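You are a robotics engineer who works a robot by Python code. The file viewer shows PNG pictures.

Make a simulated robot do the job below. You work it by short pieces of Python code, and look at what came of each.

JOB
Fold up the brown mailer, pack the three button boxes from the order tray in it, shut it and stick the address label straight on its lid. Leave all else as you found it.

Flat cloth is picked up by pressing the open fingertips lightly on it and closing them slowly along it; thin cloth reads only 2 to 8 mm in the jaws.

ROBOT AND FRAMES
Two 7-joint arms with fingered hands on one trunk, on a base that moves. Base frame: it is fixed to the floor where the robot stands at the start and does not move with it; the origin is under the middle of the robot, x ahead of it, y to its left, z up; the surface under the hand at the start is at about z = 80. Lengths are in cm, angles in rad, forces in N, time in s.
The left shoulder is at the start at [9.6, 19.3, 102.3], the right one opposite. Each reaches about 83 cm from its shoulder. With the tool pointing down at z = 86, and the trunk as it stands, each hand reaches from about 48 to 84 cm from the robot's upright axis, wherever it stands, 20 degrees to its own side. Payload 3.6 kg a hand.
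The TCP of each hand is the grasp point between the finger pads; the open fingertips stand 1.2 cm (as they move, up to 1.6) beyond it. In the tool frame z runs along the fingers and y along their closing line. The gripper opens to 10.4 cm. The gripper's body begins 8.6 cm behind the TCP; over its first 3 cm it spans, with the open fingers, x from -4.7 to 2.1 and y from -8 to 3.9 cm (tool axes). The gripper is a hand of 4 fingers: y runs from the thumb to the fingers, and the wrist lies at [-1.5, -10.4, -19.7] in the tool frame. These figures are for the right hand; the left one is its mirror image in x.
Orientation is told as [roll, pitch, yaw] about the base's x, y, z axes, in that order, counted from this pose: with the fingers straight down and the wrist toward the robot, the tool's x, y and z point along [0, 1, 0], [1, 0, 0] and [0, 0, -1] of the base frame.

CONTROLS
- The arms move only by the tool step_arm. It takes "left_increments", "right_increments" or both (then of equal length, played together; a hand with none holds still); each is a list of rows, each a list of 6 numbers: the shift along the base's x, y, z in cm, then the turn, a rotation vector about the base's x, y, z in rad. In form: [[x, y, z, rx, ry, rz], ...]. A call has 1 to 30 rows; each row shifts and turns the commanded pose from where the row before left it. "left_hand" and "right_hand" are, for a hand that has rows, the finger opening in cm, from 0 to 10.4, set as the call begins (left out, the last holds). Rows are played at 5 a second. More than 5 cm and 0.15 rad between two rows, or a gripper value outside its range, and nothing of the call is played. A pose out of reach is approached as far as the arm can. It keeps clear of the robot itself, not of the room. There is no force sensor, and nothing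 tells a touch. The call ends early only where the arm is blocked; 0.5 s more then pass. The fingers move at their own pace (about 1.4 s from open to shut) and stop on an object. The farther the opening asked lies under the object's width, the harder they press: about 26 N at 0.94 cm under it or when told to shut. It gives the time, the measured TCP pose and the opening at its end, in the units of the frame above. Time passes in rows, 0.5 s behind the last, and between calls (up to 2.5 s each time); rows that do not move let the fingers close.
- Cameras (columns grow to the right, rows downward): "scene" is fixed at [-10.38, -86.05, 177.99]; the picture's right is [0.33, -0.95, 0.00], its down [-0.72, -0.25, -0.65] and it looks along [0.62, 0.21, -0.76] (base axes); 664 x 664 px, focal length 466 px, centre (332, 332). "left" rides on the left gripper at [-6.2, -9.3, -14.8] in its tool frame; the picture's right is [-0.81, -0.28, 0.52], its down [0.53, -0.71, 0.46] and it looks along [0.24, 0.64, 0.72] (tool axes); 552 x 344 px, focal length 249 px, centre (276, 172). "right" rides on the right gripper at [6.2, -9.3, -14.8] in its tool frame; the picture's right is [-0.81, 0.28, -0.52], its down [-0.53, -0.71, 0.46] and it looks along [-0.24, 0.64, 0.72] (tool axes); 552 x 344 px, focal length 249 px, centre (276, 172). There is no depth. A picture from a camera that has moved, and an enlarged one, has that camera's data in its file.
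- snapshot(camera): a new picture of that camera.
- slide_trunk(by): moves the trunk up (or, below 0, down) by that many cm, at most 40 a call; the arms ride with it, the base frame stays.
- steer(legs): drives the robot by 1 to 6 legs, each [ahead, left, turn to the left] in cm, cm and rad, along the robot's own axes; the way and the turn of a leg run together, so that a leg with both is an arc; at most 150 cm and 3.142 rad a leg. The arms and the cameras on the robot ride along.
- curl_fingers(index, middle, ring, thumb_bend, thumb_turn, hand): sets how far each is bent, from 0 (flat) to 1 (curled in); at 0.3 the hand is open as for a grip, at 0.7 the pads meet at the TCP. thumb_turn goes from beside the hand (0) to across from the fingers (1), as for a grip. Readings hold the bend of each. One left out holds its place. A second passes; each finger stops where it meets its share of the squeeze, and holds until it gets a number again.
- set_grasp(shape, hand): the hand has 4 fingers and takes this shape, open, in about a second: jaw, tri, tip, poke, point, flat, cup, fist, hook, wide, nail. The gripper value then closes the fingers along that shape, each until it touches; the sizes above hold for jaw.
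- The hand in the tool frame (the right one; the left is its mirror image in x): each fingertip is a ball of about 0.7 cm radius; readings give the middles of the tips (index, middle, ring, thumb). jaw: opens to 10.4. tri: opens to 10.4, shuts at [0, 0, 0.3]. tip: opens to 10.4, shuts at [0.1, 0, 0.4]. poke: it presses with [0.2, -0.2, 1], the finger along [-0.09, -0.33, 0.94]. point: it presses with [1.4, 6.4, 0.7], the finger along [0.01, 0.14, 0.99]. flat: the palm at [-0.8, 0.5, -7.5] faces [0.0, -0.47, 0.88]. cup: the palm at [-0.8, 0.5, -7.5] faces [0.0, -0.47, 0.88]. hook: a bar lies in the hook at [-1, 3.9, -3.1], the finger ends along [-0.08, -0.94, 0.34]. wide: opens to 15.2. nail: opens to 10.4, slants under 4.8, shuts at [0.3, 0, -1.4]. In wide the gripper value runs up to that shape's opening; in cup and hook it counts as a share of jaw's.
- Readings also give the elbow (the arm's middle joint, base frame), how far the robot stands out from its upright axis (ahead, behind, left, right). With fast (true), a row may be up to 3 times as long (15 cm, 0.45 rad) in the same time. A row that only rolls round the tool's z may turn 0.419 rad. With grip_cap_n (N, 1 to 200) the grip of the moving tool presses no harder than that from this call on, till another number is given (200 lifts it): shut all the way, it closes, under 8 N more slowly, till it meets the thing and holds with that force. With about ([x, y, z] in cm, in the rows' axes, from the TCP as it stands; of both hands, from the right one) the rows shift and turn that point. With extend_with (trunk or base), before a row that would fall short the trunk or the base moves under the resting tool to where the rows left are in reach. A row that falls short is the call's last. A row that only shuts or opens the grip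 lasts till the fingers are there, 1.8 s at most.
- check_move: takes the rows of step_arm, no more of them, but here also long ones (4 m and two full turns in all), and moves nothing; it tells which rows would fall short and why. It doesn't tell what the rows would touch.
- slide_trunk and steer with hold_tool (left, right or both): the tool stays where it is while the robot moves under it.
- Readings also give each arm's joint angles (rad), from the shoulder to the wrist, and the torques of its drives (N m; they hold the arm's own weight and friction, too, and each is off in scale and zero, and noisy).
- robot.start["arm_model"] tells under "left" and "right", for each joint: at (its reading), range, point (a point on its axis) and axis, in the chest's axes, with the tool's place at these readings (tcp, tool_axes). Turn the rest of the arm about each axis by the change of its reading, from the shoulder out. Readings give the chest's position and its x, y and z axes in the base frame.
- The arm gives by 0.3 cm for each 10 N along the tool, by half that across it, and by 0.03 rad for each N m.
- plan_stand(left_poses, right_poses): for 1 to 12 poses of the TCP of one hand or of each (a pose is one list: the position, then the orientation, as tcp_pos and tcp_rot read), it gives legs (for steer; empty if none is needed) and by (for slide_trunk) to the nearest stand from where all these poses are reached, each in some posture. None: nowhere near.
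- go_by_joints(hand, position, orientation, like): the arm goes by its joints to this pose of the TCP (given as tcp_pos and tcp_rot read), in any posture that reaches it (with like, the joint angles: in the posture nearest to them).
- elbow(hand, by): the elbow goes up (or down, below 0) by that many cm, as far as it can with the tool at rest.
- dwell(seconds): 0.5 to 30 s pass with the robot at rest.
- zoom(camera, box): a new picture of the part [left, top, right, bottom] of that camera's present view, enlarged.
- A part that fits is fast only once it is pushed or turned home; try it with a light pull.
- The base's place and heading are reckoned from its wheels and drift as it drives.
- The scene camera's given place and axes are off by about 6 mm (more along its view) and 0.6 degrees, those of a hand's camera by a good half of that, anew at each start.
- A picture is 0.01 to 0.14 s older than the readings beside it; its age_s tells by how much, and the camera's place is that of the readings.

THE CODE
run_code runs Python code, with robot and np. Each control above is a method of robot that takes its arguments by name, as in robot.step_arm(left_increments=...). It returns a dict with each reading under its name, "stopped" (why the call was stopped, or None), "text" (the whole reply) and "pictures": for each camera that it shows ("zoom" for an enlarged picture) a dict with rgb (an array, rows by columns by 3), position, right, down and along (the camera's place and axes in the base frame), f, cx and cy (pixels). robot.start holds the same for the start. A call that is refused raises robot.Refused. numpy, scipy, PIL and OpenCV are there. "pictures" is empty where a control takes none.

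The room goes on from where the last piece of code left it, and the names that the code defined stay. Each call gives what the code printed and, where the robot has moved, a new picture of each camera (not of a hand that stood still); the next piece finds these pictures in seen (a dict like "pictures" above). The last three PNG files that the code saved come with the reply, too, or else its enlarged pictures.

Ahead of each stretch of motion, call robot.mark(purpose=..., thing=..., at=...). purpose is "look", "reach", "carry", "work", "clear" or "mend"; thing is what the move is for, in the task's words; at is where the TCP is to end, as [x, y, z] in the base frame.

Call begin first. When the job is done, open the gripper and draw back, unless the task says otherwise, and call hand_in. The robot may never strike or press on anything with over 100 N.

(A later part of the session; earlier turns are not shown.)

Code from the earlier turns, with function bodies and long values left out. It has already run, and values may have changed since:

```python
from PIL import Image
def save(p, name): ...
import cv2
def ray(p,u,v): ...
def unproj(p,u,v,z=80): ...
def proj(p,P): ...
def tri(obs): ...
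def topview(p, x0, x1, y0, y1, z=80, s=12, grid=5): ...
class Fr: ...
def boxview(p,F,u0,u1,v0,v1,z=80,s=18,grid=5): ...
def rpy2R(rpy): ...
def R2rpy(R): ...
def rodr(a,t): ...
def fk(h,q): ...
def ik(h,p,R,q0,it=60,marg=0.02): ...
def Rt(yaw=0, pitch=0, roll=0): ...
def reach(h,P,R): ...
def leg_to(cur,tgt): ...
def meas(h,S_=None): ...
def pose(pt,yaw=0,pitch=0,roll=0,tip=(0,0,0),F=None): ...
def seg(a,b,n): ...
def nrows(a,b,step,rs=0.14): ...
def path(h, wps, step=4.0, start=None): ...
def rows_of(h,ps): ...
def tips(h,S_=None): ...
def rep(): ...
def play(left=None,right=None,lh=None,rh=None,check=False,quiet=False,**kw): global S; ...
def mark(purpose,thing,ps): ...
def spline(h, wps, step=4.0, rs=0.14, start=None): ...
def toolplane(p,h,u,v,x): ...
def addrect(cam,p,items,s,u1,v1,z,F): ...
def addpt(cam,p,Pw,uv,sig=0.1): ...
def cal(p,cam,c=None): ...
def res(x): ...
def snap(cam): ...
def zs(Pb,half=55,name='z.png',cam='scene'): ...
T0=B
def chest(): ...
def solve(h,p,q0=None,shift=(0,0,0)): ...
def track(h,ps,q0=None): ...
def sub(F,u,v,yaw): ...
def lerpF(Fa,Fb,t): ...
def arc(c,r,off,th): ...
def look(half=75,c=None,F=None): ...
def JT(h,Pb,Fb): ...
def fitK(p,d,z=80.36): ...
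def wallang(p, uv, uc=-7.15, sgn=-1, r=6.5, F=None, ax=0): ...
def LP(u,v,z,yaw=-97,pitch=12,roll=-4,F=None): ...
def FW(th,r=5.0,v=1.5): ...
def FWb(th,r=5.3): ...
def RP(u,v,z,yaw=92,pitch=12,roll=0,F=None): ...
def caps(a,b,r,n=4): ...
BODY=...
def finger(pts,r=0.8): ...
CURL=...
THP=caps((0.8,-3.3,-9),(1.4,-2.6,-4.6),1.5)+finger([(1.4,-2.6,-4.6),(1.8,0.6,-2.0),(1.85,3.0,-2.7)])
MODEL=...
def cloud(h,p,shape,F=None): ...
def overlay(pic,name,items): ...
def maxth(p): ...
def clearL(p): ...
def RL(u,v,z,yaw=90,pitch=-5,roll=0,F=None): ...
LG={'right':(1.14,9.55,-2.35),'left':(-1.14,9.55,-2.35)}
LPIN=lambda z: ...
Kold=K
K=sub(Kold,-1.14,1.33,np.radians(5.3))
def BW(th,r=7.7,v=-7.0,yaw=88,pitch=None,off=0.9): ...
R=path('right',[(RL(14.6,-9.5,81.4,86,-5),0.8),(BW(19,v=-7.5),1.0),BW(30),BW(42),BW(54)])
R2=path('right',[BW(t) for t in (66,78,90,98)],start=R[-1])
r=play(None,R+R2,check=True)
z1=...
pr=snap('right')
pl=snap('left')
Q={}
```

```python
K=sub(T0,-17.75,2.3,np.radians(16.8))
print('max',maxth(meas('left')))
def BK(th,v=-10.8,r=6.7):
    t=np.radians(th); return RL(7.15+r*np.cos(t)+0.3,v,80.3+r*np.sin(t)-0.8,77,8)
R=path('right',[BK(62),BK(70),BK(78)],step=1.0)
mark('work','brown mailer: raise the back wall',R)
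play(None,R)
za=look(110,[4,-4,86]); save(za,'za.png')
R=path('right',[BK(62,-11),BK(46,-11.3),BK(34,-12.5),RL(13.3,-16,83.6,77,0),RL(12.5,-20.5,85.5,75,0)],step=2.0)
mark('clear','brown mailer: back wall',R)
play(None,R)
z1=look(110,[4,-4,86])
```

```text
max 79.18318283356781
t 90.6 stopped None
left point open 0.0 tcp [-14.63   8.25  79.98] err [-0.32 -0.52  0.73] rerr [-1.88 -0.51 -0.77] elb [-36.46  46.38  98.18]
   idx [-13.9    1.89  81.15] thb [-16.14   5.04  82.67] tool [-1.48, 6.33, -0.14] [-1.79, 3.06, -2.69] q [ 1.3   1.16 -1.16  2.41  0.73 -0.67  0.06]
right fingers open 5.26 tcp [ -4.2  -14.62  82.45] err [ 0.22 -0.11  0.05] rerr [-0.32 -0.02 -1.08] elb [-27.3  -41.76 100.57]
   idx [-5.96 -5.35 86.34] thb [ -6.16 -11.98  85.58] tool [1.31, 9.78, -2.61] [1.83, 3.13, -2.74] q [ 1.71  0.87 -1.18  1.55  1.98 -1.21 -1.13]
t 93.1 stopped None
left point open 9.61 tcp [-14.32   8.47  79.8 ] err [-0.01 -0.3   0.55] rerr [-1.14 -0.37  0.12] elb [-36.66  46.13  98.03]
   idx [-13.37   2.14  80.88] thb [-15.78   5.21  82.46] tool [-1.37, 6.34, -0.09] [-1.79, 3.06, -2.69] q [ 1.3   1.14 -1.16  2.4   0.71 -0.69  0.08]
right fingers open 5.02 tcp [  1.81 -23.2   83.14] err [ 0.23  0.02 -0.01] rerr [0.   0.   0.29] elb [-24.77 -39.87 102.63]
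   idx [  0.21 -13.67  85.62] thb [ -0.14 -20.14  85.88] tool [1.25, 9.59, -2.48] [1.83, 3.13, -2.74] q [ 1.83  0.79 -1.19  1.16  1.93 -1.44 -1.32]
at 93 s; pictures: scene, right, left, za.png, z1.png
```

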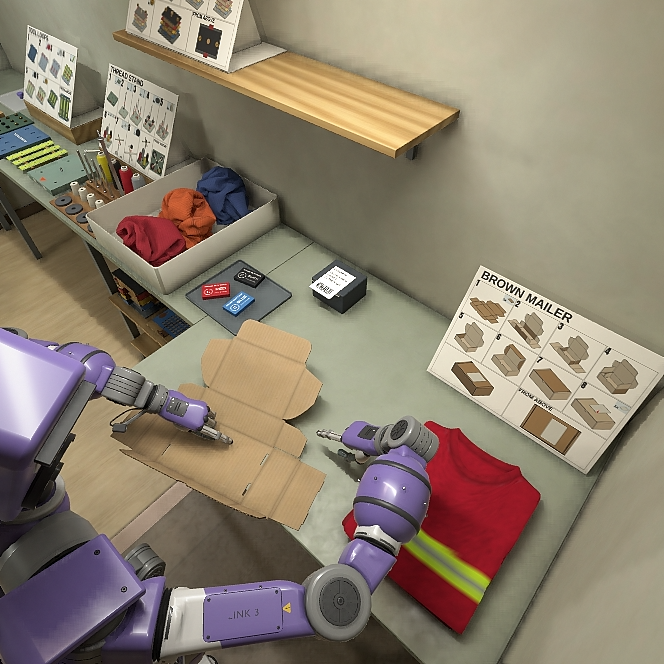

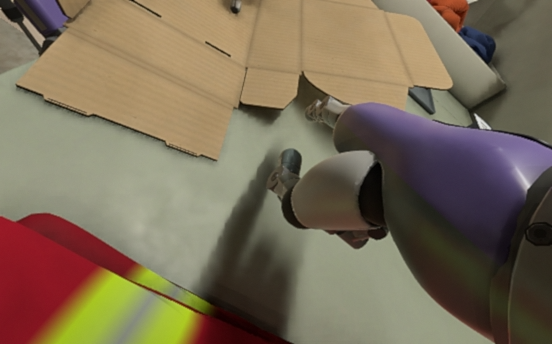

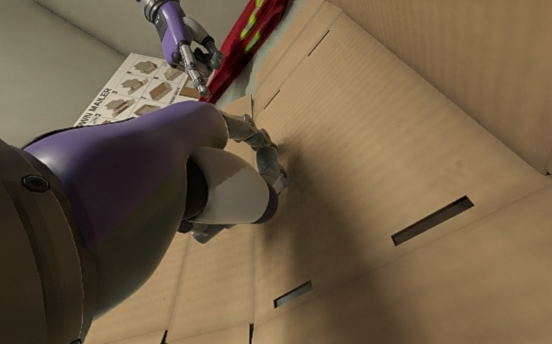

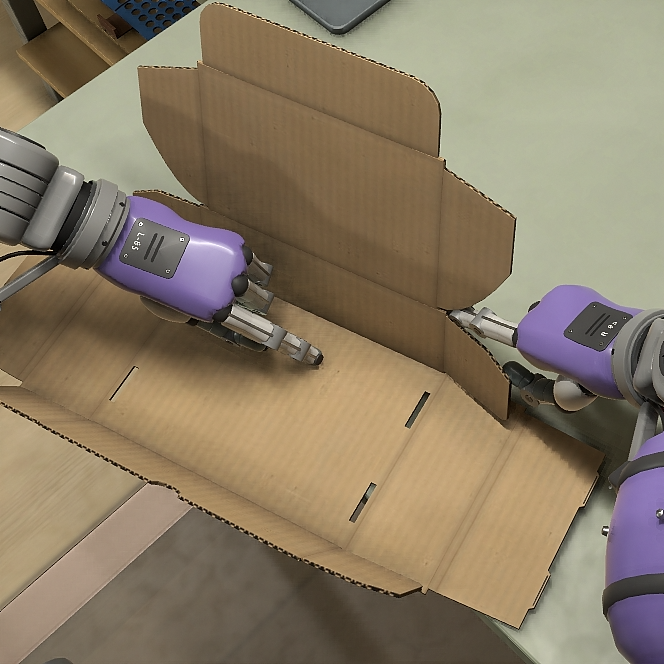

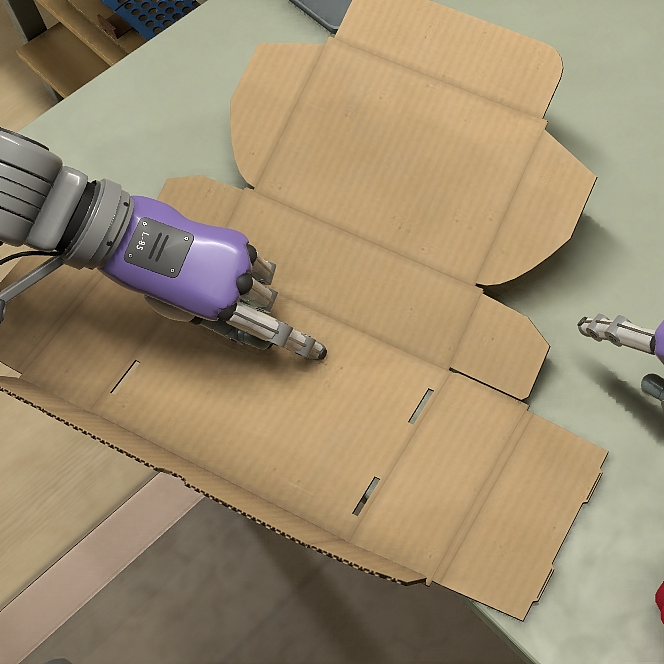

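```python
pr=snap('right');pl=snap('left')
K=fitK(z1,{'fl':(125,378),'fr':(366,496),'br':(421,406)})
for n,o in {'notch':[(z1,477,286),(pr,302,71)],'lid r':[(z1,546,120),(pr,411,86)]}.items():
    X,e=tri(o); X=K.l(X); print(n,X,np.round(e,2),np.degrees(np.arctan2(X[2]-80.3,X[0]-7.15)))
print(wallang(z1,(300,527)),wallang(za,(300,248),uc=7.15,sgn=1),wallang(za,(320,112),uc=7.15,sgn=1,r=20.35))
```

```text
K in T0 [-17.62   2.39] yaw 16.73 res 0.07
notch [ 13.2  -10.45  83.03] [0.02 0.02] 24.257649751394563
lid r [ 25.88 -10.06  88.61] [0.08 0.08] 23.93624702004499
[(72.0, -10.0), (-99.6, -5.2)] [(76.7, 2.0), (-29.2, 6.8)] [(74.4, 0.1), (-15.4, 14.5)]
at 93 s; pictures: none, as the robot has not moved
```

```python
FRg={'right':(-3.26,9.83,-2.35),'left':(3.26,9.83,-2.35)}
MODEL['flat']=np.array(BODY+finger([(1.12,2.54,-6.34),(1.12,6.1,-4.45),(1.12,9.71,-2.51)])+finger([(-1.1,2.8,-6.3),(-1.1,6.8,-4.0),(-1.1,10.55,-1.9)])+finger([(-3.3,2.3,-6.4),(-3.3,6.1,-4.4),(-3.26,9.83,-2.35)])+caps((1.5,-3.2,-9.3),(3.6,0.2,-7.3),1.4)+finger([(3.6,0.2,-7.3),(4.1,5.67,-4.7)]))
def LF(u,v,z,yaw=-80,pitch=15,roll=0,F=None): return pose([u,v,z],yaw,pitch,roll,tip=FRg['left'],F=F or K)
piv=np.array([2.0,-13,0]); Pw=K.w(piv)
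def rotF(F,piv,a):
    Pw=F.w(piv); G=Fr((0,0),F.yaw+a); return Fr((Pw-G.R@np.array(piv,float))[:2],F.yaw+a)
K3=rotF(K,piv,T0.yaw-K.yaw); print(T0.l(K3.c))
pin=K.l(T0.w([-13.37,2.14,0]))
La=spline('left',[LP(pin[0],pin[1],83.5,-80,12,12),LP(-1,5,90,-85,12,5),LF(-11.5,9.5,91,-85,10)],step=3.5)
Ra=spline('right',[RL(5,-17,86,80,0),RP(2,-13,84.5,82,10)],step=2.5)
Lb=path('left',[LF(-11.5,9,82.6,-84,12),LF(-9.5,9,82,-84,12)],step=2.5,start=La[-1])
Rb=path('right',[RP(2,-13,81.5,82,10),(RP(2,-13,80.7,82,10),0.4)],step=1.5,start=Ra[-1])
Fs=[rotF(K,piv,(T0.yaw-K.yaw)*t) for t in np.linspace(0,1,7)]
Lc=[LF(-8.4,9,82,-84,12,F=F) for F in Fs]; Rc=[RP(2,-13,80.7,82,10,F=F) for F in Fs]
def pad(a,b):
    n=max(len(a),len(b)); return a+[a[-1]]*(n-len(a)), b+[b[-1]]*(n-len(b))
La,Ra=pad(La,Ra);Lb,Rb=pad(Lb,Rb)
r=play(La+Lb+Lc,Ra+Rb+Rc,check=True)
P,rr=cloud('left',Lb[-1],'flat'); print(T0.l(K.w(P))[np.argsort(P[:,2]-rr)[:3]])
```

```text
[-13.96   3.51   0.  ]
21 rows: left hand would fall short: row 3, 4, 5, 6, 7, 8, 9 (row 3: joint 4 at its end (1 is at the shoulder); short by 1.7 cm and 0.017 rad; another posture of the arm reaches the last pose; with extend_with the robot looks for a place from which the rows are in reach)
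left fingertips at the last pose, as now bent (base frame): [[22.1, -29.3, 79.2], [26.7, -22.3, 83.2], [28.3, -22.5, 83.7], [22.8, -25.7, 81.0]]
right fingertips at the last pose, as now bent (base frame): [[28.2, -55.4, 83.6], [24.5, -65.8, 85.2], [25.6, -66.9, 85.5], [24.3, -60.6, 82.8]]
[[-31.     6.7   81.71]
 [-29.31   8.27  82.  ]
 [-33.41   6.72  82.13]]
at 93 s; pictures: scene
```

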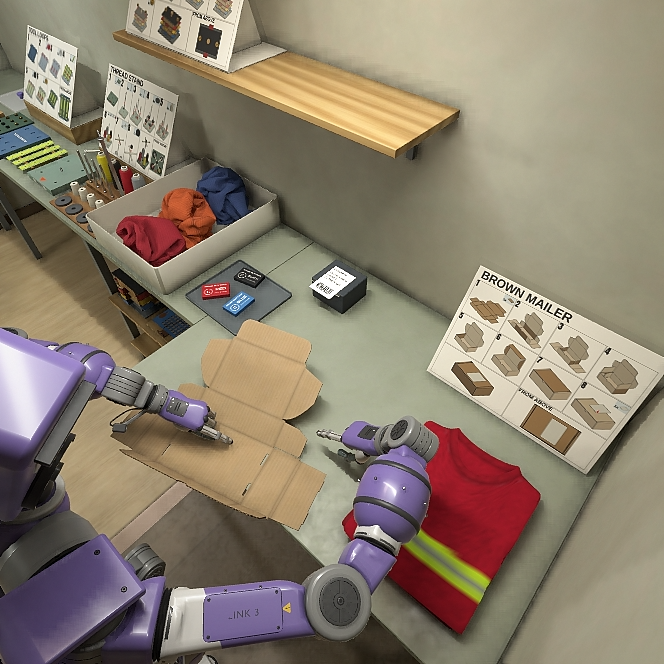

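```python
La=spline('left',[LP(pin[0]-0.5,pin[1]+2,83.5,-85,12,10),LP(-0.5,11,87.5,-100,8,0),LF(-6,13,92.5,-102,0),LF(-12,12,89,-97,8)],step=3.5)
Ra=spline('right',[RL(5,-17,86,80,0),RP(2,-13,84.5,82,10)],step=2.5)
Lb=path('left',[LF(-11.5,9.5,82.6,-88,12),LF(-9.5,9,82,-87,12)],step=2.5,start=La[-1])
Lc=[LF(-8.4,9,82,-87+3*i/6,12,F=F) for i,F in enumerate(Fs)]
Rb=path('right',[RP(2,-13,81.5,82,10),(RP(2,-13,80.7,82,10),0.4)],step=1.5,start=Ra[-1])
La,Ra=pad(La,Ra);Lb,Rb=pad(Lb,Rb)
r=play(La+Lb+Lc,Ra+Rb+Rc,check=True)
def wallclear(P,r,uc,sgn,th,H=6.5,vmax=17.7):
    a=np.array([sgn*np.cos(np.radians(th)),np.sin(np.radians(th))]); Q=np.c_[P[:,0]-uc,P[:,2]-80.3]; s=np.clip(Q@a,0,H)
    return (np.hypot(np.linalg.norm(Q-np.outer(s,a),axis=1),np.maximum(np.abs(P[:,1])-vmax,0))-r).min()
print([round(wallclear(*cloud('left',p,'point'),-7.15,-1,68),1) for p in La],[round(wallclear(*cloud('left',p,'flat'),-7.15,-1,68),1) for p in La[-1:]+Lb])
```

```text
23 rows: left hand would fall short: row 8, 9, 10, 11, 12, 13, 14, 15 (row 8: joint 4 at its end (1 is at the shoulder); short by 1.5 cm and 0.017 rad; another posture of the arm reaches the last pose; with extend_with the robot looks for a place from which the rows are in reach)
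left fingertips at the last pose, as now bent (base frame): [[22.1, -29.3, 79.2], [26.7, -22.3, 83.2], [28.2, -22.5, 83.7], [22.8, -25.7, 81.0]]
right fingertips at the last pose, as now bent (base frame): [[28.2, -55.4, 83.6], [24.5, -65.8, 85.2], [25.6, -66.9, 85.5], [24.3, -60.6, 82.8]]
[np.float64(6.4), np.float64(9.6), np.float64(9.4), np.float64(8.6), np.float64(7.8), np.float64(6.1), np.float64(4.1), np.float64(3.1), np.float64(3.3), np.float64(3.8), np.float64(1.9)] [np.float64(2.8), np.float64(1.7), np.float64(1.3), np.float64(1.2), np.float64(1.2), np.float64(-0.4)]
at 93 s; pictures: scene
```

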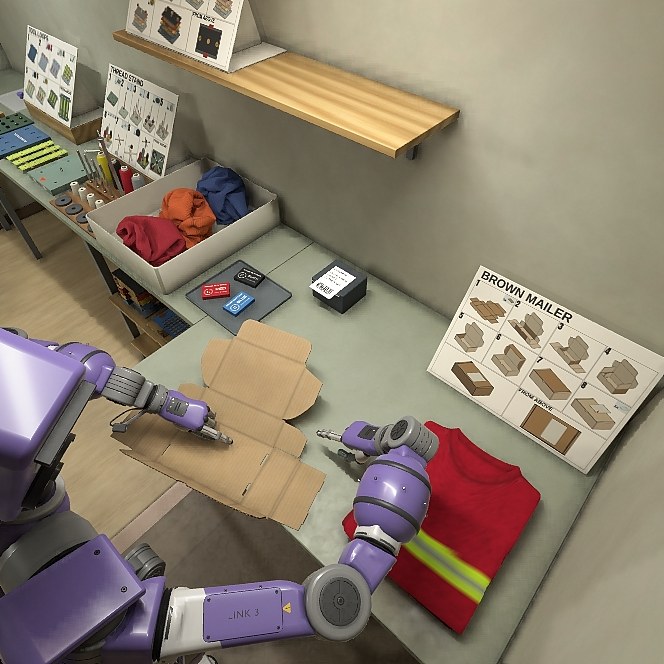

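```python
La=spline('left',[LP(pin[0]-0.5,pin[1]+2,83.5,-85,12,10),LP(-0.5,14,84.5,-98,6,0),LP(-5,22.5,84,-100,3,0),LP(-9,22.5,82.5,-100,3,0),LP(-8.6,22.5,79.6,-100,3,0)],step=3.0)
Ra=spline('right',[RL(5,-17,86,80,0),RP(2,-13,84.5,82,10)],step=2.5)
Rb=path('right',[RP(2,-13,81.5,82,10),(RP(2,-13,80.75,82,10),0.4)],step=1.5,start=Ra[-1])
Fs=[rotF(K,piv,(T0.yaw-K.yaw)*t) for t in np.linspace(0,1,9)]
Lc=[LP(-7.5,22.5,79.6,-100+10*i/8,3,0,F=F) for i,F in enumerate(Fs)]; Rc=[RP(2,-13,80.75,82,10,F=F) for F in Fs]
La2,Rb2=pad(La,Rb)
r=play(La2+Lc,pad(La,Ra+Rb)[1][:len(La2)]+Rc,check=True)
print([round(float(wallclear(*cloud('left',p,'point'),-7.15,-1,68)),1) for p in La])
def FWL(th,r=5.0,v=3.5,F=None):
    u,z=arc((-7.15,80.3),r,0.9,th); return LF(u,v,z,-80,np.interp(th,[70,140],[15,-15]),F=F)
q=None
for th in (55,70,90,110,140,178):
    q,e,el=solve('left',FWL(th,F=K3),q); print(th,round(e,2),q)
```

```text
21 rows: every row is in reach
left fingertips at the last pose, as now bent (base frame): [[31.9, -21.6, 79.8], [36.9, -15.8, 85.0], [38.4, -16.2, 85.6], [32.7, -18.3, 82.2]]
right fingertips at the last pose, as now bent (base frame): [[28.2, -55.4, 83.7], [24.5, -65.8, 85.2], [25.6, -66.9, 85.6], [24.3, -60.6, 82.8]]
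[6.1, 8.2, 9.2, 8.7, 7.9, 7.0, 6.1, 5.2, 5.2, 4.4, 4.1, 4.3]
55 0.1 [ 1.16  1.65 -1.27  2.49  1.95 -0.41 -1.14]
70 0.03 [ 1.18  1.64 -1.23  2.49  1.95 -0.44 -1.09]
90 0.62 [ 1.29  1.57 -1.12  2.49  1.75 -0.68 -0.73]
110 0.51 [ 1.41  1.44 -1.06  2.49  1.62 -0.95 -0.46]
140 0.0 [ 1.55  1.2  -1.03  2.46  1.5  -1.34 -0.21]
178 0.0 [ 1.5   1.16 -1.07  2.38  1.42 -1.3  -0.26]
at 93 s; pictures: scene
```

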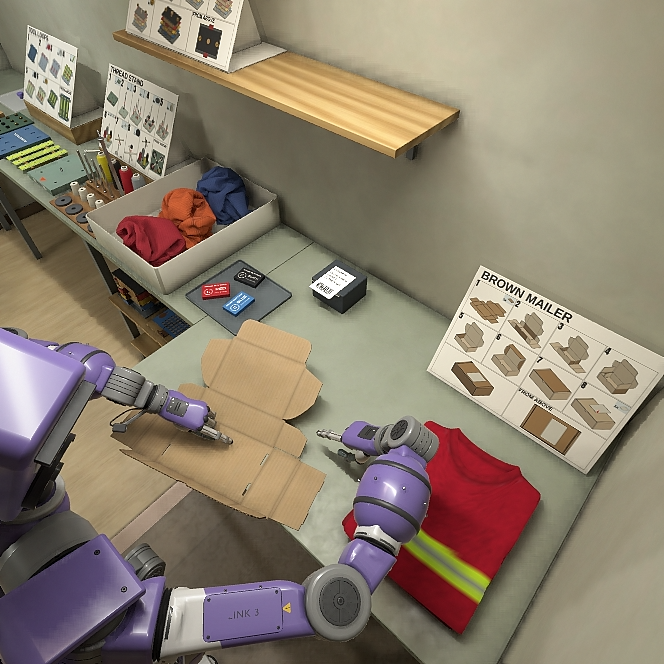

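```python
S=robot.set_grasp(shape='point',hand='right')
L_,R_=pad(La,Ra+Rb)
mark('mend','brown mailer: turn it square again',Lc)
play(L_+Lc,R_+Rc)
z1=look(110,[4,0,84],K3)
```

```text
t 98.8 stopped None
left point open 0.0 tcp [-20.23  32.03  79.36] err [-0.14 -0.28  0.09] rerr [-0.38  0.11  0.17] elb [-44.84  50.21 108.17]
   idx [-21.61  25.95  79.71] thb [-22.01  29.12  82.23] tool [-1.4, 6.08, 0.01] [-1.79, 3.06, -2.69] q [ 1.44  1.58 -1.22  1.91  2.21 -1.09 -1.53]
right point open 9.59 tcp [-11.52 -15.72  79.65] err [-0.05  0.1  -0.01] rerr [ 0.3   0.3  -0.05] elb [-34.88 -47.29 101.45]
   idx [-11.91  -9.58  80.86] thb [-12.95 -12.9   82.91] tool [1.25, 6.14, -0.11] [1.83, 3.13, -2.74] q [ 1.54  1.15 -1.21  1.93  1.92 -0.88 -0.95]
at 99 s; pictures: scene, right, left, z1.png
```

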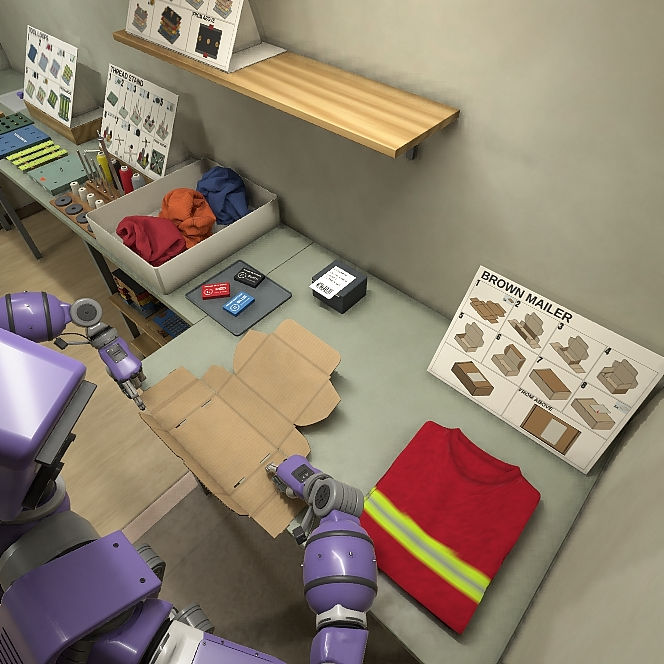

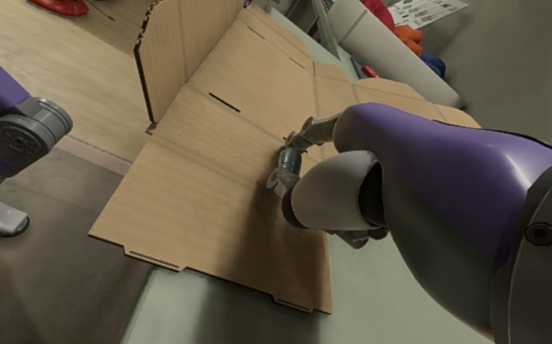

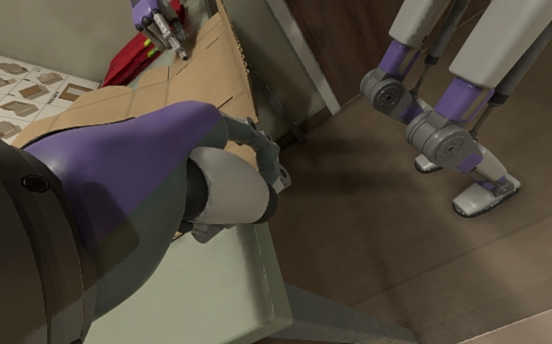

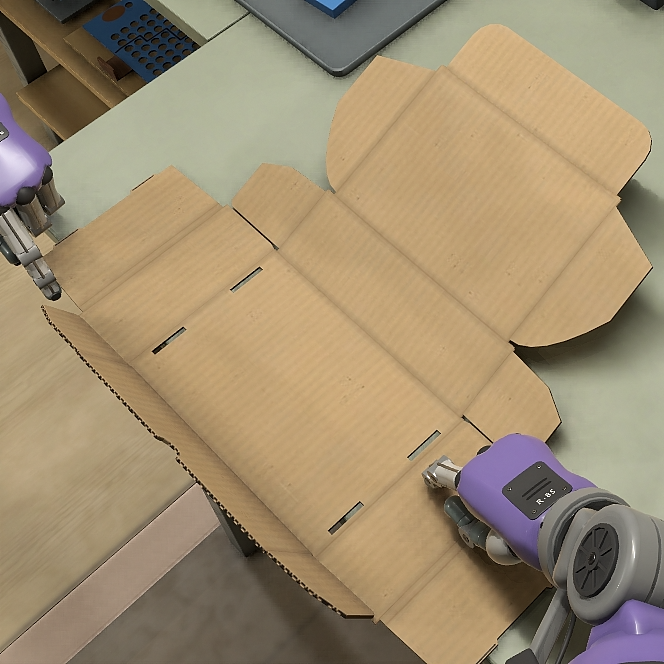

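```python
K=fitK(z1,{'fl':(168,340),'bl':(246,280),'fr':(346,518),'br':(424,445)})
print(wallang(z1,(250,535)),wallang(z1,(110,385)))
def FWL(th,r=5.0,v=5.5,F=None):
    u,z=arc((-7.15,80.3),r,0.9,th); return LF(u,v,z,-83,np.interp(th,[80,150],[17,-12]),F=F)
La=spline('left',[LP(-11,23,81,-90,8),LF(-13,17,84,-88,15)],step=3)
Ra=spline('right',[RP(2,-12,82.6,84,10),RP(2.6,-1,82.6,88,10),RP(2.6,-1,81.4,88,10)],step=3); Ra+=path('right',[RP(2.6,-1,80.25,88,10)],step=0.45,start=Ra[-1])
Lb=spline('left',[FWL(50),FWL(62)],step=3,start=La[-1])
Lc=path('left',[FWL(t) for t in (75,90,105,120,135,148,160,170,177,183)],start=Lb[-1])
L_,R_=pad(La+Lb,Ra)
r=play(L_+Lc,R_,check=True)
print([round(float(wallclear(*cloud('left',p,'flat'),-7.15,-1,68)),1) for p in La+Lb])
Pr,rr=cloud('right',Ra[-1],'point'); 
for p in Lc[-4:]:
    P,r_=cloud('left',p,'flat'); print((np.linalg.norm(P[:,None]-Pr[None],axis=2)-r_[:,None]-rr[None]).min().round(1),(P[:,2]-r_).min().round(2),K.l(p[0]+p[1]@np.array([1.08,10.55,-1.9])))
```

```text
K in T0 [-14.32   4.  ] yaw -0.29 res 0.14
[(65.3, -9.4), (-78.3, -3.5)] [(66.1, 7.0), (-79.2, 15.1)]
20 rows: every row is in reach
left fingertips at the last pose, as now bent (base frame): [[26.6, -33.5, 79.5], [30.5, -28.8, 86.5], [32.0, -29.2, 87.1], [26.9, -31.0, 82.8]]
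right fingertips at the last pose, as now bent (base frame): [[31.7, -46.5, 80.3], [30.5, -54.6, 84.7], [31.6, -55.5, 85.1], [29.8, -49.5, 82.3]]
[0.8, 0.7, 0.8, 3.2, 3.3, 3.1, 2.3, 1.9, 1.5, 0.4]
7.2 81.47 [-4.85  4.63 82.27]
6.8 80.66 [-4.47  4.63 81.46]
6.6 80.07 [-4.29  4.63 80.87]
6.5 79.55 [-4.2   4.63 80.35]
at 99 s; pictures: scene
```

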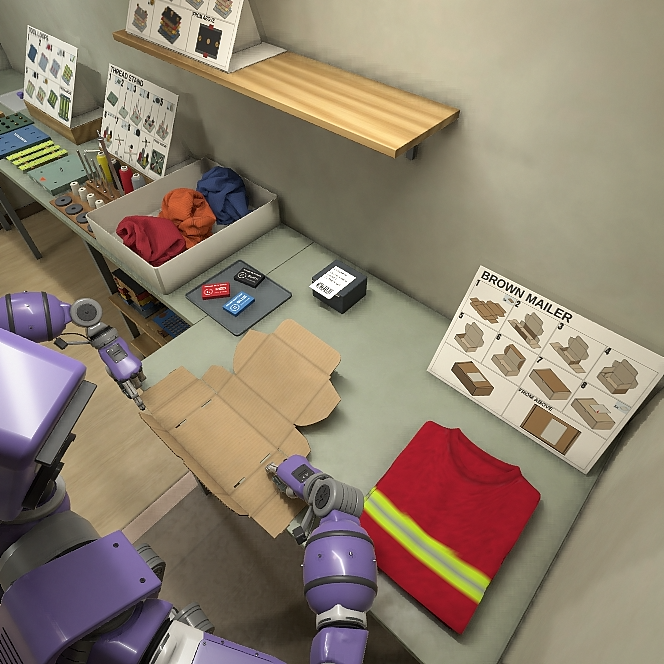

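```python
def FWL(th,r=5.0,v=5.5,F=None):
    u,z=arc((-7.15,80.3),r,0.9,th); return LF(u,v,z,-83,np.interp(th,[80,150],[17,-12]),np.interp(th,[110,160],[0,-11]),F=F)
L_,R_=pad(La,Ra[:len(La)])
mark('reach','brown mailer: front wall',Lb)
play(L_,R_,quiet=True)
S=robot.set_grasp(shape='flat',hand='left')
play(Lb,Ra[len(La):] or None,quiet=True)
Lc=path('left',[FWL(t) for t in (75,90,105,120,135,148,160,170,178,184)])
mark('work','brown mailer: crease the front wall flat',Lc)
play(Lc,None); print(K.l(T0.w(tips('left'))))
za=look(70,[-3,0,82]); save(za,'za.png'); pa=snap('right'); save(pa,'pa.png')
Ld=path('left',[FWL(t,5.2) for t in (165,145,125,105,85,68)]+[LF(-11,9,86.5,-86,12)])
mark('clear','brown mailer: front wall',Ld)
play(Ld,None)
z1=look(90,[0,0,84])
```

```text
t 105.2 stopped None
left flat open 0.0 tcp [-20.86  18.72  82.32] err [-0.07 -0.45  1.1 ] rerr [-3.68 -2.08 -1.09] elb [-36.73  47.82 102.94]
   idx [-21.05   8.58  83.72] thb [-23.77  12.1   86.76] tool [-1.27, 9.82, -2.62] [-4.14, 5.75, -4.67] q [ 1.57  1.25 -1.13  2.19  1.77 -1.24 -0.61]
right point open 9.63 tcp [-10.32  -3.25  79.55] err [0.28 0.01 0.39] rerr [ 1.05 -0.16 -0.62] elb [-27.29 -40.57  97.77]
   idx [-11.19   2.85  80.62] thb [-12.03  -0.61  82.84] tool [1.17, 6.14, 0.11] [1.83, 3.13, -2.74] q [ 1.62  0.81 -1.28  1.89  1.69 -0.86 -0.69]
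[[-6.75  4.54 83.72]
 [-4.72  4.09 82.66]
 [-3.15  4.39 83.66]
 [-9.5   8.05 86.76]]
t 107.9 stopped None
left flat open 0.0 tcp [-29.09  21.87  82.37] err [ 0.03 -0.09  0.21] rerr [-0.14 -0.07  0.21] elb [-50.21  49.83 113.11]
   idx [-29.74  12.75  87.  ] thb [-32.91  16.95  88.14] tool [-1.27, 9.82, -2.62] [-4.14, 5.75, -4.67] q [ 1.34  1.81 -1.27  2.4   2.32 -0.72 -1.49]
right point open 9.63 tcp [-10.48  -3.2   79.44] err [0.13 0.07 0.28] rerr [ 1.18  0.12 -0.34] elb [-27.17 -40.55  97.65]
   idx [-11.53   3.01  80.64] thb [-12.18  -0.58  82.74] tool [1.34, 6.27, 0.02] [1.83, 3.13, -2.74] q [ 1.62  0.81 -1.28  1.89  1.69 -0.87 -0.69]
at 108 s; pictures: scene, right, left, za.png, pa.png, z1.png
```

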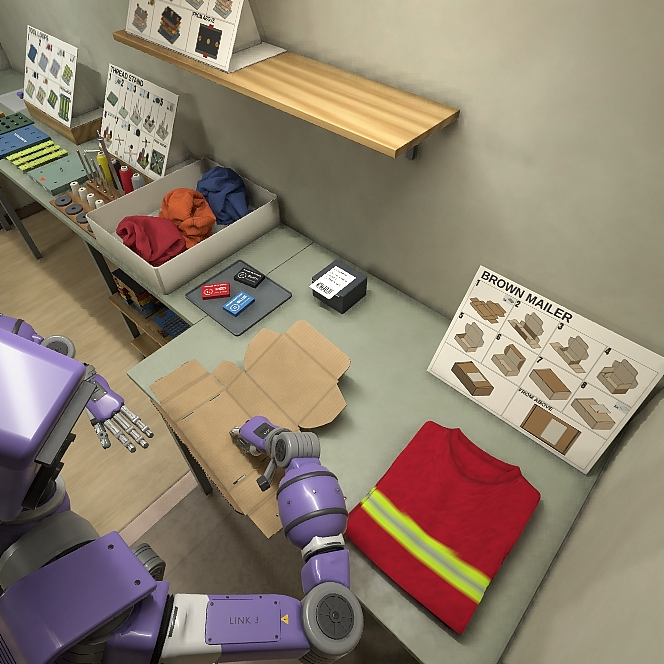

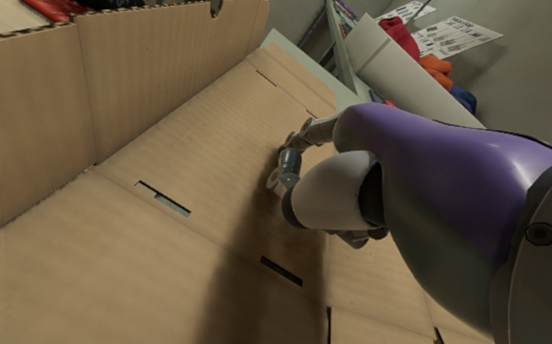

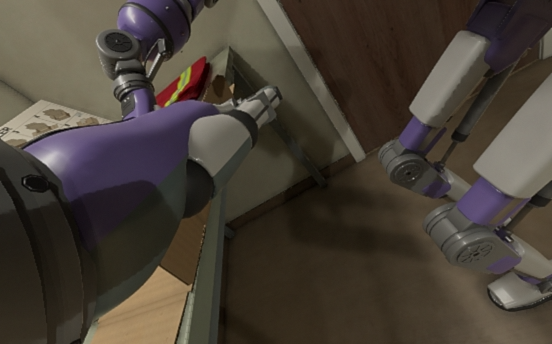

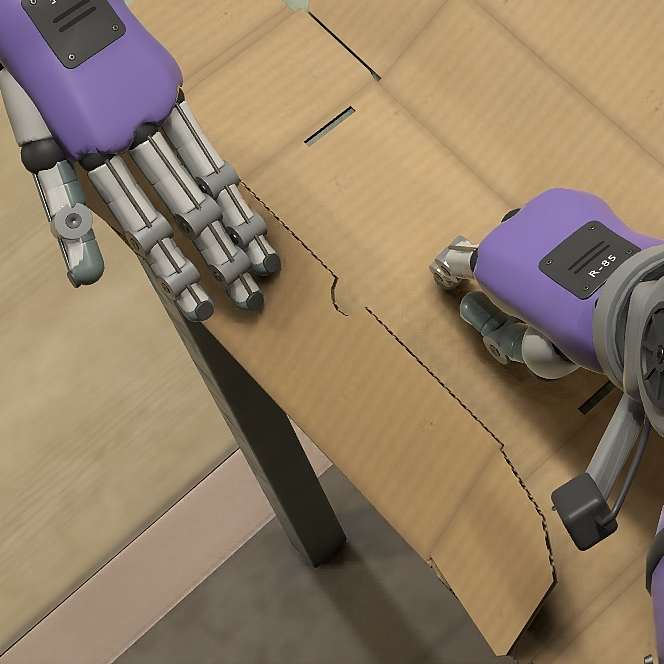

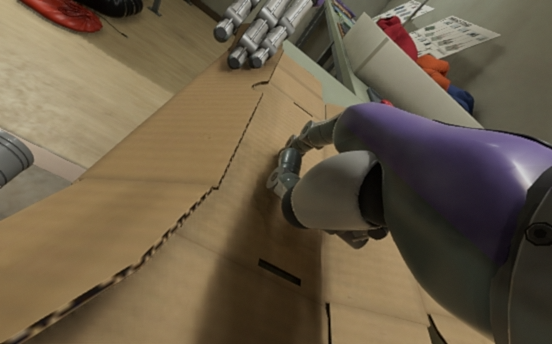

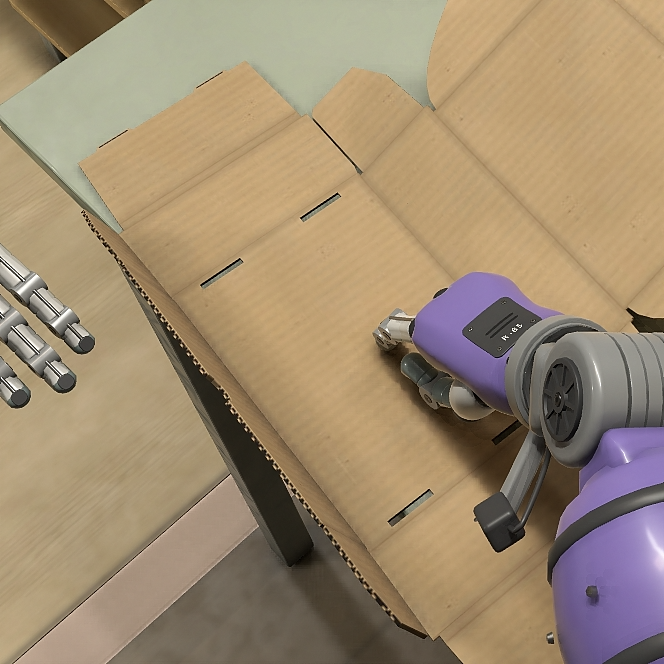

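```python
K=fitK(z1,{'fl':(222,273),'bl':(321,207),'fr':(410,507)})
pr=snap('right')
print('rest',wallang(z1,(290,490)),wallang(z1,(150,300)),wallang(pr,(76,15)))
X,e=tri([(za,502,446),(pa,218,187)]); X=K.l(X); print(X,e,np.degrees(np.arctan2(X[2]-80.3,-(X[0]+7.15))))
X,e=tri([(za,367,308),(pa,262,94)]); X=K.l(X); print(X,e,np.degrees(np.arctan2(X[2]-80.3,-(X[0]+7.15))))
X,e=tri([(za,431,558),(pa,78,181)]); print(K.l(X),e)
```

```text
K in T0 [-12.92   4.17] yaw -5.84 res 0.04
rest [(73.8, -8.2), (-83.2, -1.6)] [(75.5, 7.7), (-85.1, 16.6)] [(74.5, -11.0), (25.6, -6.0)]
[ -1.99 -11.67  84.17] [0.02540379440996643, 0.02540379440996985] 143.13303800009393
[-2.78 -1.85 84.18] [0.021817761623966175, 0.02181776162395473] 138.38936388681654
[ -6.93 -12.34  80.57] [0.12745811874258087, 0.12745811874258103]
at 108 s; pictures: none, as the robot has not moved
```

```python
from matplotlib.path import Path as MPath
```

```text
Traceback (most recent call last):
  File "code69", line 2, in <module>
    from matplotlib.path import Path as MPath
ModuleNotFoundError: No module named 'matplotlib'
at 108 s; pictures: none, as the robot has not moved
```

```python
EAR=[(0,0.3),(6.3,0.3),(6.7,0.6),(6.7,4.8),(4.2,6.1),(0,6.35)]
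WING=[(0,0.15),(1,0.4),(2,1.15),(3.3,2.5),(4.6,4.3),(5.6,6.2),(5.6,11.3),(0,13.2)]
ST=dict(f=74.5,b=24,lid=0,flap=0,wl=0,wr=0,efl=0,efr=0,ebl=0,ebr=0,sl=0,sr=0,il=0,ir=0)
ZB=80.27
def panels(st=None,**kw):
    s=dict(st or ST);s.update(kw);c=lambda a:np.cos(np.radians(a));n=lambda a:np.sin(np.radians(a));V=np.array([0,1.,0]);U=np.array([1.,0,0]);Z=np.array([0,0,1.]);out={}
    out['base']=(np.array([0,0,ZB]),U,V,[(-7.15,-11.3),(7.15,-11.3),(7.15,11.3),(-7.15,11.3)])
    for w,sg in (('f',-1),('b',1)):
        o=np.array([sg*7.15,0,ZB]);d=sg*c(s[w])*U+n(s[w])*Z;nn=-sg*n(s[w])*U+c(s[w])*Z
        out[w]=(o,V,d,[(-11.03,0),(11.03,0),(11.03,6.5),(-11.03,6.5)])
        for sd,sv in (('l',1),('r',-1)):
            a=s['e'+w+sd];out['e'+w+sd]=(o+sv*11.03*V,sv*c(a)*V+n(a)*nn,d,EAR)
    a=s['b']+s['lid'];o=out['b'][0]+6.5*out['b'][2];d=c(a)*U+n(a)*Z;nn=-n(a)*U+c(a)*Z
    out['lid']=(o,V,d,[(-10.2,0),(10.2,0),(10.2,13.85),(-10.2,13.85)])
    for sd,sv in (('l',1),('r',-1)):
        w=s['w'+sd];out['w'+sd]=(o+sv*10.2*V,sv*c(w)*V+n(w)*nn,d,WING)
    a2=a+s['flap'];out['flap']=(o+13.85*d,V,c(a2)*U+n(a2)*Z,[(-9.75,0),(9.75,0),(9.75,4.3),(9.2,5.4),(8,5.9),(-8,5.9),(-9.2,5.4),(-9.75,4.3)])
    for sd,sv in (('l',1),('r',-1)):
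        a=s['s'+sd];o=np.array([0,sv*11.3,ZB]);d=sv*c(a)*V+n(a)*Z
        out['s'+sd]=(o,U,d,[(-7.27,0),(7.27,0),(7.27,6.55),(-7.27,6.55)])
        a1=a+s['i'+sd]/2;a2=a+s['i'+sd];o2=o+6.55*d+0.65*(sv*c(a1)*V+n(a1)*Z)
        out['i'+sd]=(o2,U,sv*c(a2)*V+n(a2)*Z,[(-6.9,0),(6.9,0),(6.55,6.3),(-6.55,6.3)])
    return out
def pdist(P,pan):
    o,ex,ey,poly=pan;poly=np.array(poly,float);Q=np.c_[(P-o)@ex,(P-o)@ey];h=(P-o)@np.cross(ex,ey)
    A=poly;Bq=np.roll(poly,-1,0);E=Bq-A;W=Q[:,None]-A[None];t=np.clip((W*E).sum(2)/(E*E).sum(1),0,1)
    de=np.linalg.norm(W-t[...,None]*E,axis=2).min(1);cr=E[None,:,0]*W[...,1]-E[None,:,1]*W[...,0]
    ins=(cr>=0).all(1)|(cr<=0).all(1);return np.hypot(np.where(ins,0,de),h)
def clear(h,p,shape,skip=(),thr=0.6,F=None,**kw):
    P,r=cloud(h,p,shape,F);out={}
    for k,pan in panels(**kw).items():
        if k in skip: continue
        d=pdist(P,pan)-r-0.1;i=d.argmin()
        if d[i]<thr: out[k]=(round(float(d[i]),1),int(i))
    return out
def drawbox(pic,name,F=None,**kw):
    im=pic['rgb'].copy()
    for k,(o,ex,ey,poly) in panels(**kw).items():
        W=(F or K).w(np.array([o+a*ex+b*ey for a,b in poly]))
        if ((W-pic['position'])@pic['along']).min()<1: continue
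        cv2.polylines(im,[np.round(proj(pic,W)*8).astype(np.int32)],True,(0,255,255),1,cv2.LINE_AA,3)
    Image.fromarray(im).save(name)
z1=look(120,[4,0,84]); drawbox(z1,'z1.png')
print(len(BODY),len(BODY+CURL),len(BODY+CURL+THP),len(MODEL['point']))
for u,v,yaw,pit,rol in [(-2.3,2,90,10,0),(-2.3,2,85,10,-15),(-2.3,2,75,10,-10),(-2,2,75,10,-18),(-2,2,70,8,-12),(-2,2,80,12,-22)]:
    p=RP(u,v,80.9,yaw,pit,rol); mx=max(b for b in range(80,150) if not clear('right',p,'point',skip=('base','f','efr','efl','sr','ir'),thr=0.3,b=b) and (b==80 or not clear('right',p,'point',skip=('base','f','efr','efl','sr','ir'),thr=0.3,b=b-5)))
    print((u,v,yaw,pit,rol),mx,clear('right',p,'point',thr=0.8),solve('right',p)[:2])
```

```text
16 34 44 53
(-2.3, 2, 90, 10, 0) 94 {'base': (-0.3, 52)} (array([ 1.59,  0.78, -1.29,  2.06,  1.42, -0.85, -0.35]), np.float64(0.004348423470872718))
(-2.3, 2, 85, 10, -15) 114 {'base': (-0.3, 52)} (array([ 1.51,  0.82, -1.29,  2.28,  0.89, -0.86, -0.06]), np.float64(0.0009473007047236429))
(-2.3, 2, 75, 10, -10) 121 {'base': (-0.3, 52)} (array([ 1.48,  0.81, -1.29,  2.34,  0.74, -0.95,  0.23]), np.float64(0.024246230338589636))
(-2, 2, 75, 10, -18) 125 {'base': (-0.3, 52)} (array([ 1.42,  0.78, -1.28,  2.39,  0.56, -1.03,  0.23]), np.float64(0.0016520531183908112))
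(-2, 2, 70, 8, -12) 124 {'base': (-0.3, 52), 'f': (0.6, 37)} (array([ 1.48,  0.76, -1.3 ,  2.38,  0.61, -1.1 ,  0.38]), np.float64(0.0013818680842719244))
(-2, 2, 80, 12, -22) 124 {'base': (-0.3, 52)} (array([ 1.39,  0.81, -1.25,  2.37,  0.59, -0.92,  0.07]), np.float64(0.0007491112542720222))
at 108 s; pictures: z1.png
```

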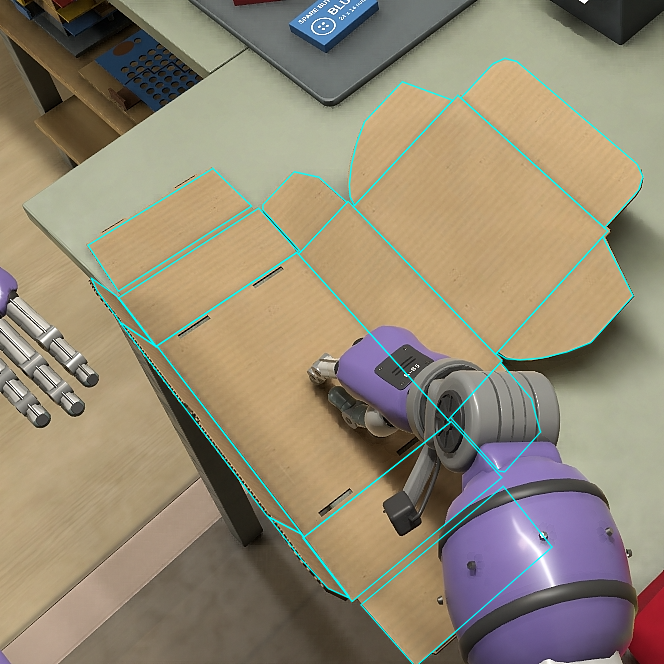

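```python
def LL(u,v,z,yaw=-90,pitch=-5,roll=0,F=None): return pose([u,v,z],yaw,pitch,roll,tip=LG['left'],F=F or K)
def trayclear(h,p,shape):
    P,r=cloud(h,p,shape,T0); d=np.maximum(np.maximum([8.3,25.2,70]-P,P-[30.7,47,81.5]),0); return round(float((np.linalg.norm(d,axis=1)-r).min()),1), round(float((P[:,2]-r).min()),1)
def BL(th,r=10.0,off=0.9):
    t=np.radians(th); return LL(7.15+r*np.cos(t)+off*np.sin(t),np.interp(th,[55,85],[10.6,8.0]),80.3+r*np.sin(t)-off*np.cos(t),np.interp(th,[15,60,90,130],[-82,-90,-96,-92]),np.interp(th,[15,45,70,100,140],[-5,15,12,-5,-22]))
La=spline('left',[LF(-6,22,91,-88,5),LL(15.5,18.5,88,-82,-3)],step=4)
Lb=spline('left',[LL(16.3,16.5,83,-82,-5),LL(16.6,13.5,82,-82,-5),LL(16.8,10.8,81.3,-82,-5)],step=1.5,start=La[-1])
print([(clear('left',p,'point',thr=1.5)) for p in La])
for p in Lb: print(clear('left',p,'long',thr=0.8),trayclear('left',p,'long'))
ths=[20,30,40,52,64,76,88,100,112,124,134,143,152]
for th in ths:
    p=BL(th); act=next(b for b in range(th-6,170) if not any(v[0]<0 for v in clear('left',p,'long',skip=('base','sl','il'),b=b).values()))
    print(th,act,clear('left',p,'long',b=act,thr=0.4),round(solve('left',p)[1],2))
```

```text
[{}, {}, {}, {}, {}, {}, {}, {}, {}, {}, {}, {}, {}]
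{} (4.4, 85.6)
{} (3.0, 84.1)
{} (1.9, 82.9)
{} (1.2, 82.2)
{} (1.0, 81.7)
{'wl': (0.5, 49)} (1.3, 81.3)
{'wl': (0.1, 48)} (1.6, 81.0)
{'wl': (-0.3, 46)} (2.3, 80.6)
20 34 {'wl': (-0.0, 45)} 0.02
30 40 {'wl': (0.1, 46)} 0.04
40 47 {'wl': (0.1, 46)} 0.01
52 57 {'wl': (0.1, 46)} 0.0
64 68 {'wl': (0.1, 45)} 0.04
76 77 {'lid': (0.1, 49), 'wl': (-0.0, 45)} 0.01
88 88 {'lid': (-0.0, 52), 'wl': (-0.0, 43)} 0.0
100 100 {'lid': (0.0, 52), 'wl': (0.0, 43)} 0.0
112 112 {'lid': (0.1, 52), 'wl': (0.3, 43)} 0.0
124 124 {'lid': (0.1, 52)} 0.0
134 134 {'lid': (0.1, 52)} 0.01
143 143 {'lid': (0.1, 52)} 0.02
152 152 {'lid': (0.1, 52)} 0.02
at 108 s; pictures: none, as the robot has not moved
```

```python
RPIN=lambda z,v=2: RP(-2,v,z,73,10,-18)
pin=K.l(T0.w([-11.5,3.0,0]))
Ra=spline('right',[RP(pin[0],pin[1],82.4,92,10,0),RPIN(82.4),RPIN(81.4)],step=2.5); Ra+=path('right',[RPIN(80.25)],step=0.45,start=Ra[-1])
Lc=path('left',[BL(t) for t in (20,30,40,52,64,76,88,100,111,120)],start=Lb[-1])
L_,R_=pad(La+Lb,Ra)
r=play(L_,R_,check=True)
if 'every row' in r['text']:
    mark('reach','brown mailer: back wall',Lb)
    S=robot.set_grasp(shape='point',hand='left'); S=robot.curl_fingers(index=0.0,hand='left')
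    play(L_,R_)
    z1=look(120,[4,0,84]); drawbox(z1,'z1.png',b=30)
```

```text
21 rows: every row is in reach
left fingertips at the last pose, as now bent (base frame): [[50.8, -44.0, 81.6], [52.6, -45.6, 80.9], [55.0, -45.6, 81.4], [49.5, -39.3, 84.1]]
right fingertips at the last pose, as now bent (base frame): [[30.3, -42.1, 80.2], [25.2, -48.2, 85.3], [25.9, -49.5, 86.0], [27.0, -43.9, 82.1]]
t 114.8 stopped None
left fingers open 5.31 tcp [ 5.6  22.79 79.95] err [-0.07 -0.16  0.16] rerr [-0.13  0.05  0.03] elb [-21.93  34.87 100.6 ]
   idx [ 4.87 12.69 81.82] thb [ 3.92 19.38 82.3 ] tool [-1.11, 9.87, -2.72] [-1.81, 3.13, -2.62] q [ 1.8   0.63 -1.1   0.91  1.74 -1.46 -1.34]
right point open 9.62 tcp [-15.45   0.11  80.  ] err [0.15 0.11 0.37] rerr [ 1.19 -0.44  0.15] elb [-28.37 -39.99  94.48]
   idx [-14.68   6.32  80.78] thb [-16.99   3.52  82.58] tool [1.4, 6.15, -0.07] [1.83, 3.13, -2.74] q [ 1.48  0.79 -1.36  2.4   0.49 -1.    0.34]
at 115 s; pictures: scene, right, left, z1.png
```

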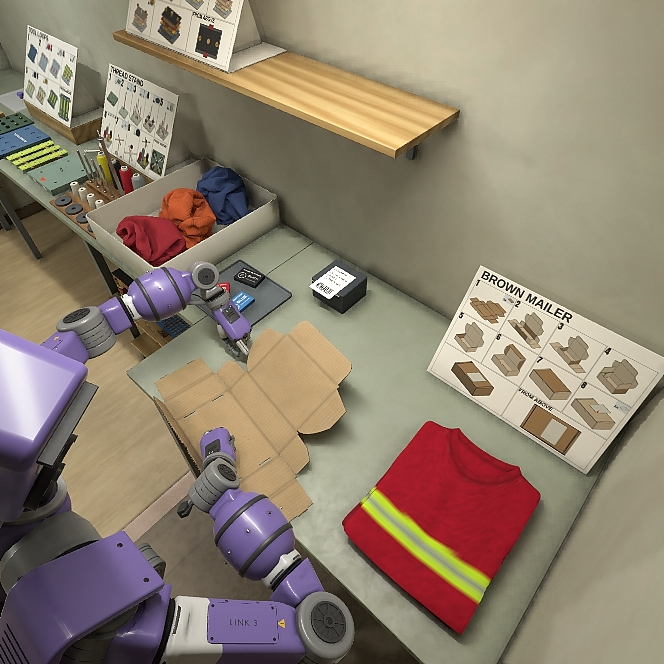

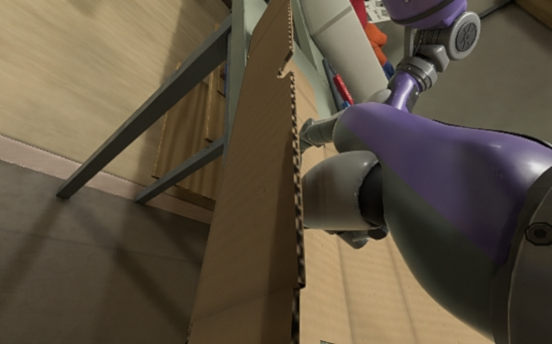

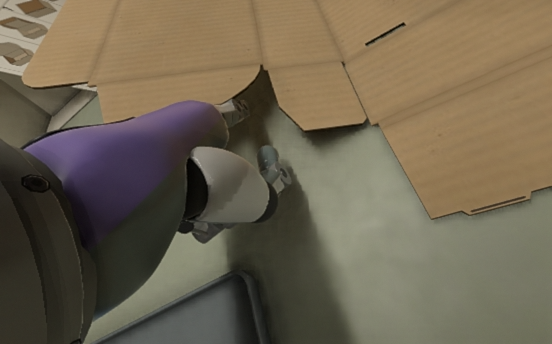

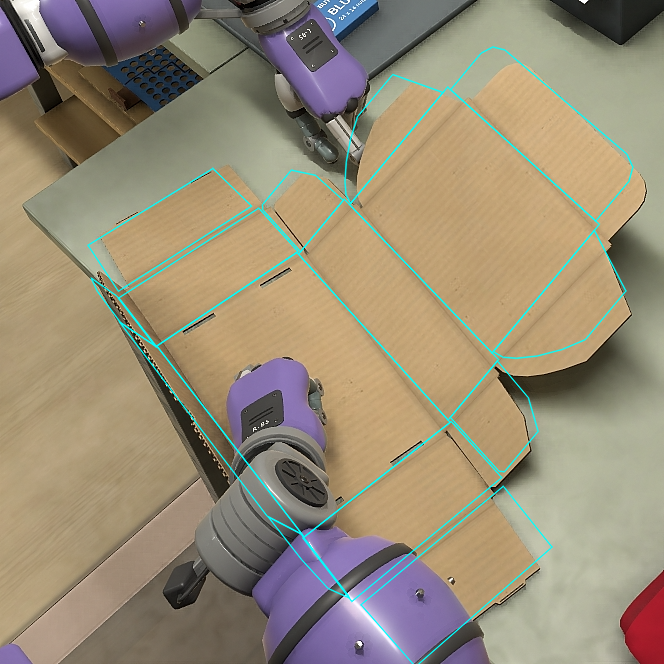

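```python
K=fitK(z1,{'fl':(199,323),'bl':(276,277),'br':(407,452)})
print(K.l(T0.w(tips('left')))[0],K.l(T0.w(tips('right')))[0])
z2=zs(tips('left')[0]+[0,2,1],50,'z2.png','left'); drawbox(z2,'z2.png',b=27)
z1=look(120,[4,0,84]); drawbox(z1,'z1.png',b=27)
```

```text
K in T0 [-13.09   3.99] yaw -9.4 res 0.06
[16.3  11.52 81.82] [-1.95  2.05 80.78]
at 115 s; pictures: z2.png, z1.png
```

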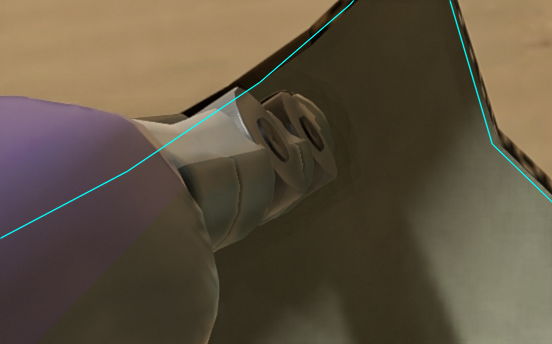

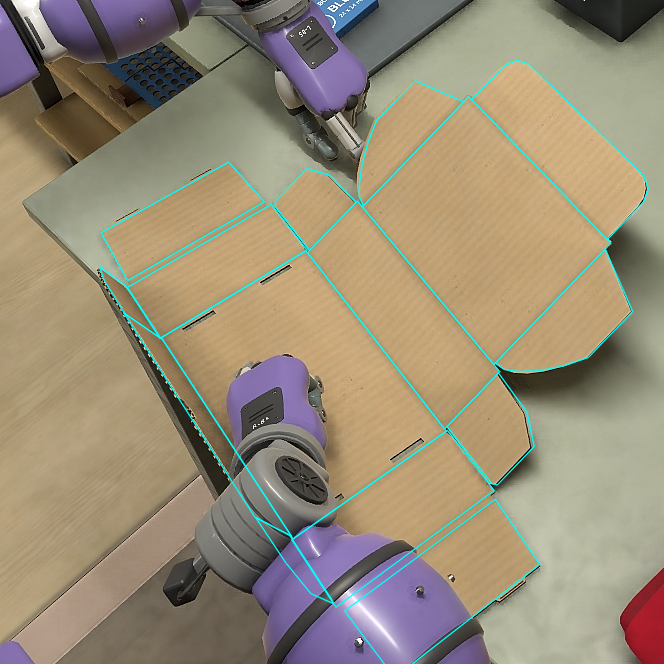

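```python
def BL(th,r=10.4,off=0.9):
    t=np.radians(th); return LL(7.15+r*np.cos(t)+off*np.sin(t),np.interp(th,[58,90],[11.8,8.3]),80.3+r*np.sin(t)-off*np.cos(t),np.interp(th,[15,55,85,130],[-80,-88,-98,-92]),np.interp(th,[15,42,70,100,140],[-5,17,12,-5,-22]))
Lc=path('left',[BL(t) for t in (22,32,42,52,62,72,82,92,102)])
r=play(Lc+[BL(t) for t in (112,122,132,142,151)],None,check=True)
if 'every row' in r['text']:
    mark('work','brown mailer: crease the back wall',Lc)
    play(Lc,None)
    z1=look(120,[4,0,88]); drawbox(z1,'z1.png',b=100)
```

```text
16 rows: every row is in reach
left fingertips at the last pose, as now bent (base frame): [[33.8, -37.7, 86.4], [40.5, -31.7, 93.2], [41.8, -32.5, 93.8], [36.8, -32.1, 88.9]]
t 117.5 stopped None
left fingers open 5.66 tcp [-2.16 19.97 89.4 ] err [ 0.14 -0.35  0.1 ] rerr [ 0.27 -0.31  0.56] elb [-24.12  39.43 103.58]
   idx [-6.71 10.29 91.59] thb [-4.78 17.14 91.66] tool [-1.96, 10.22, -3.32] [-1.81, 3.13, -2.62] q [ 1.86  0.8  -1.05  1.41  1.83 -1.66 -1.21]
right point open 9.62 tcp [-15.49   0.13  79.99] err [0.11 0.12 0.36] rerr [ 1.41 -0.34  0.35] elb [-28.37 -39.99  94.48]
   idx [-14.69   6.46  80.8 ] thb [-17.04   3.52  82.58] tool [1.4, 6.28, -0.05] [1.83, 3.13, -2.74] q [ 1.48  0.8  -1.36  2.4   0.49 -1.    0.34]
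at 117 s; pictures: scene, left, z1.png
```

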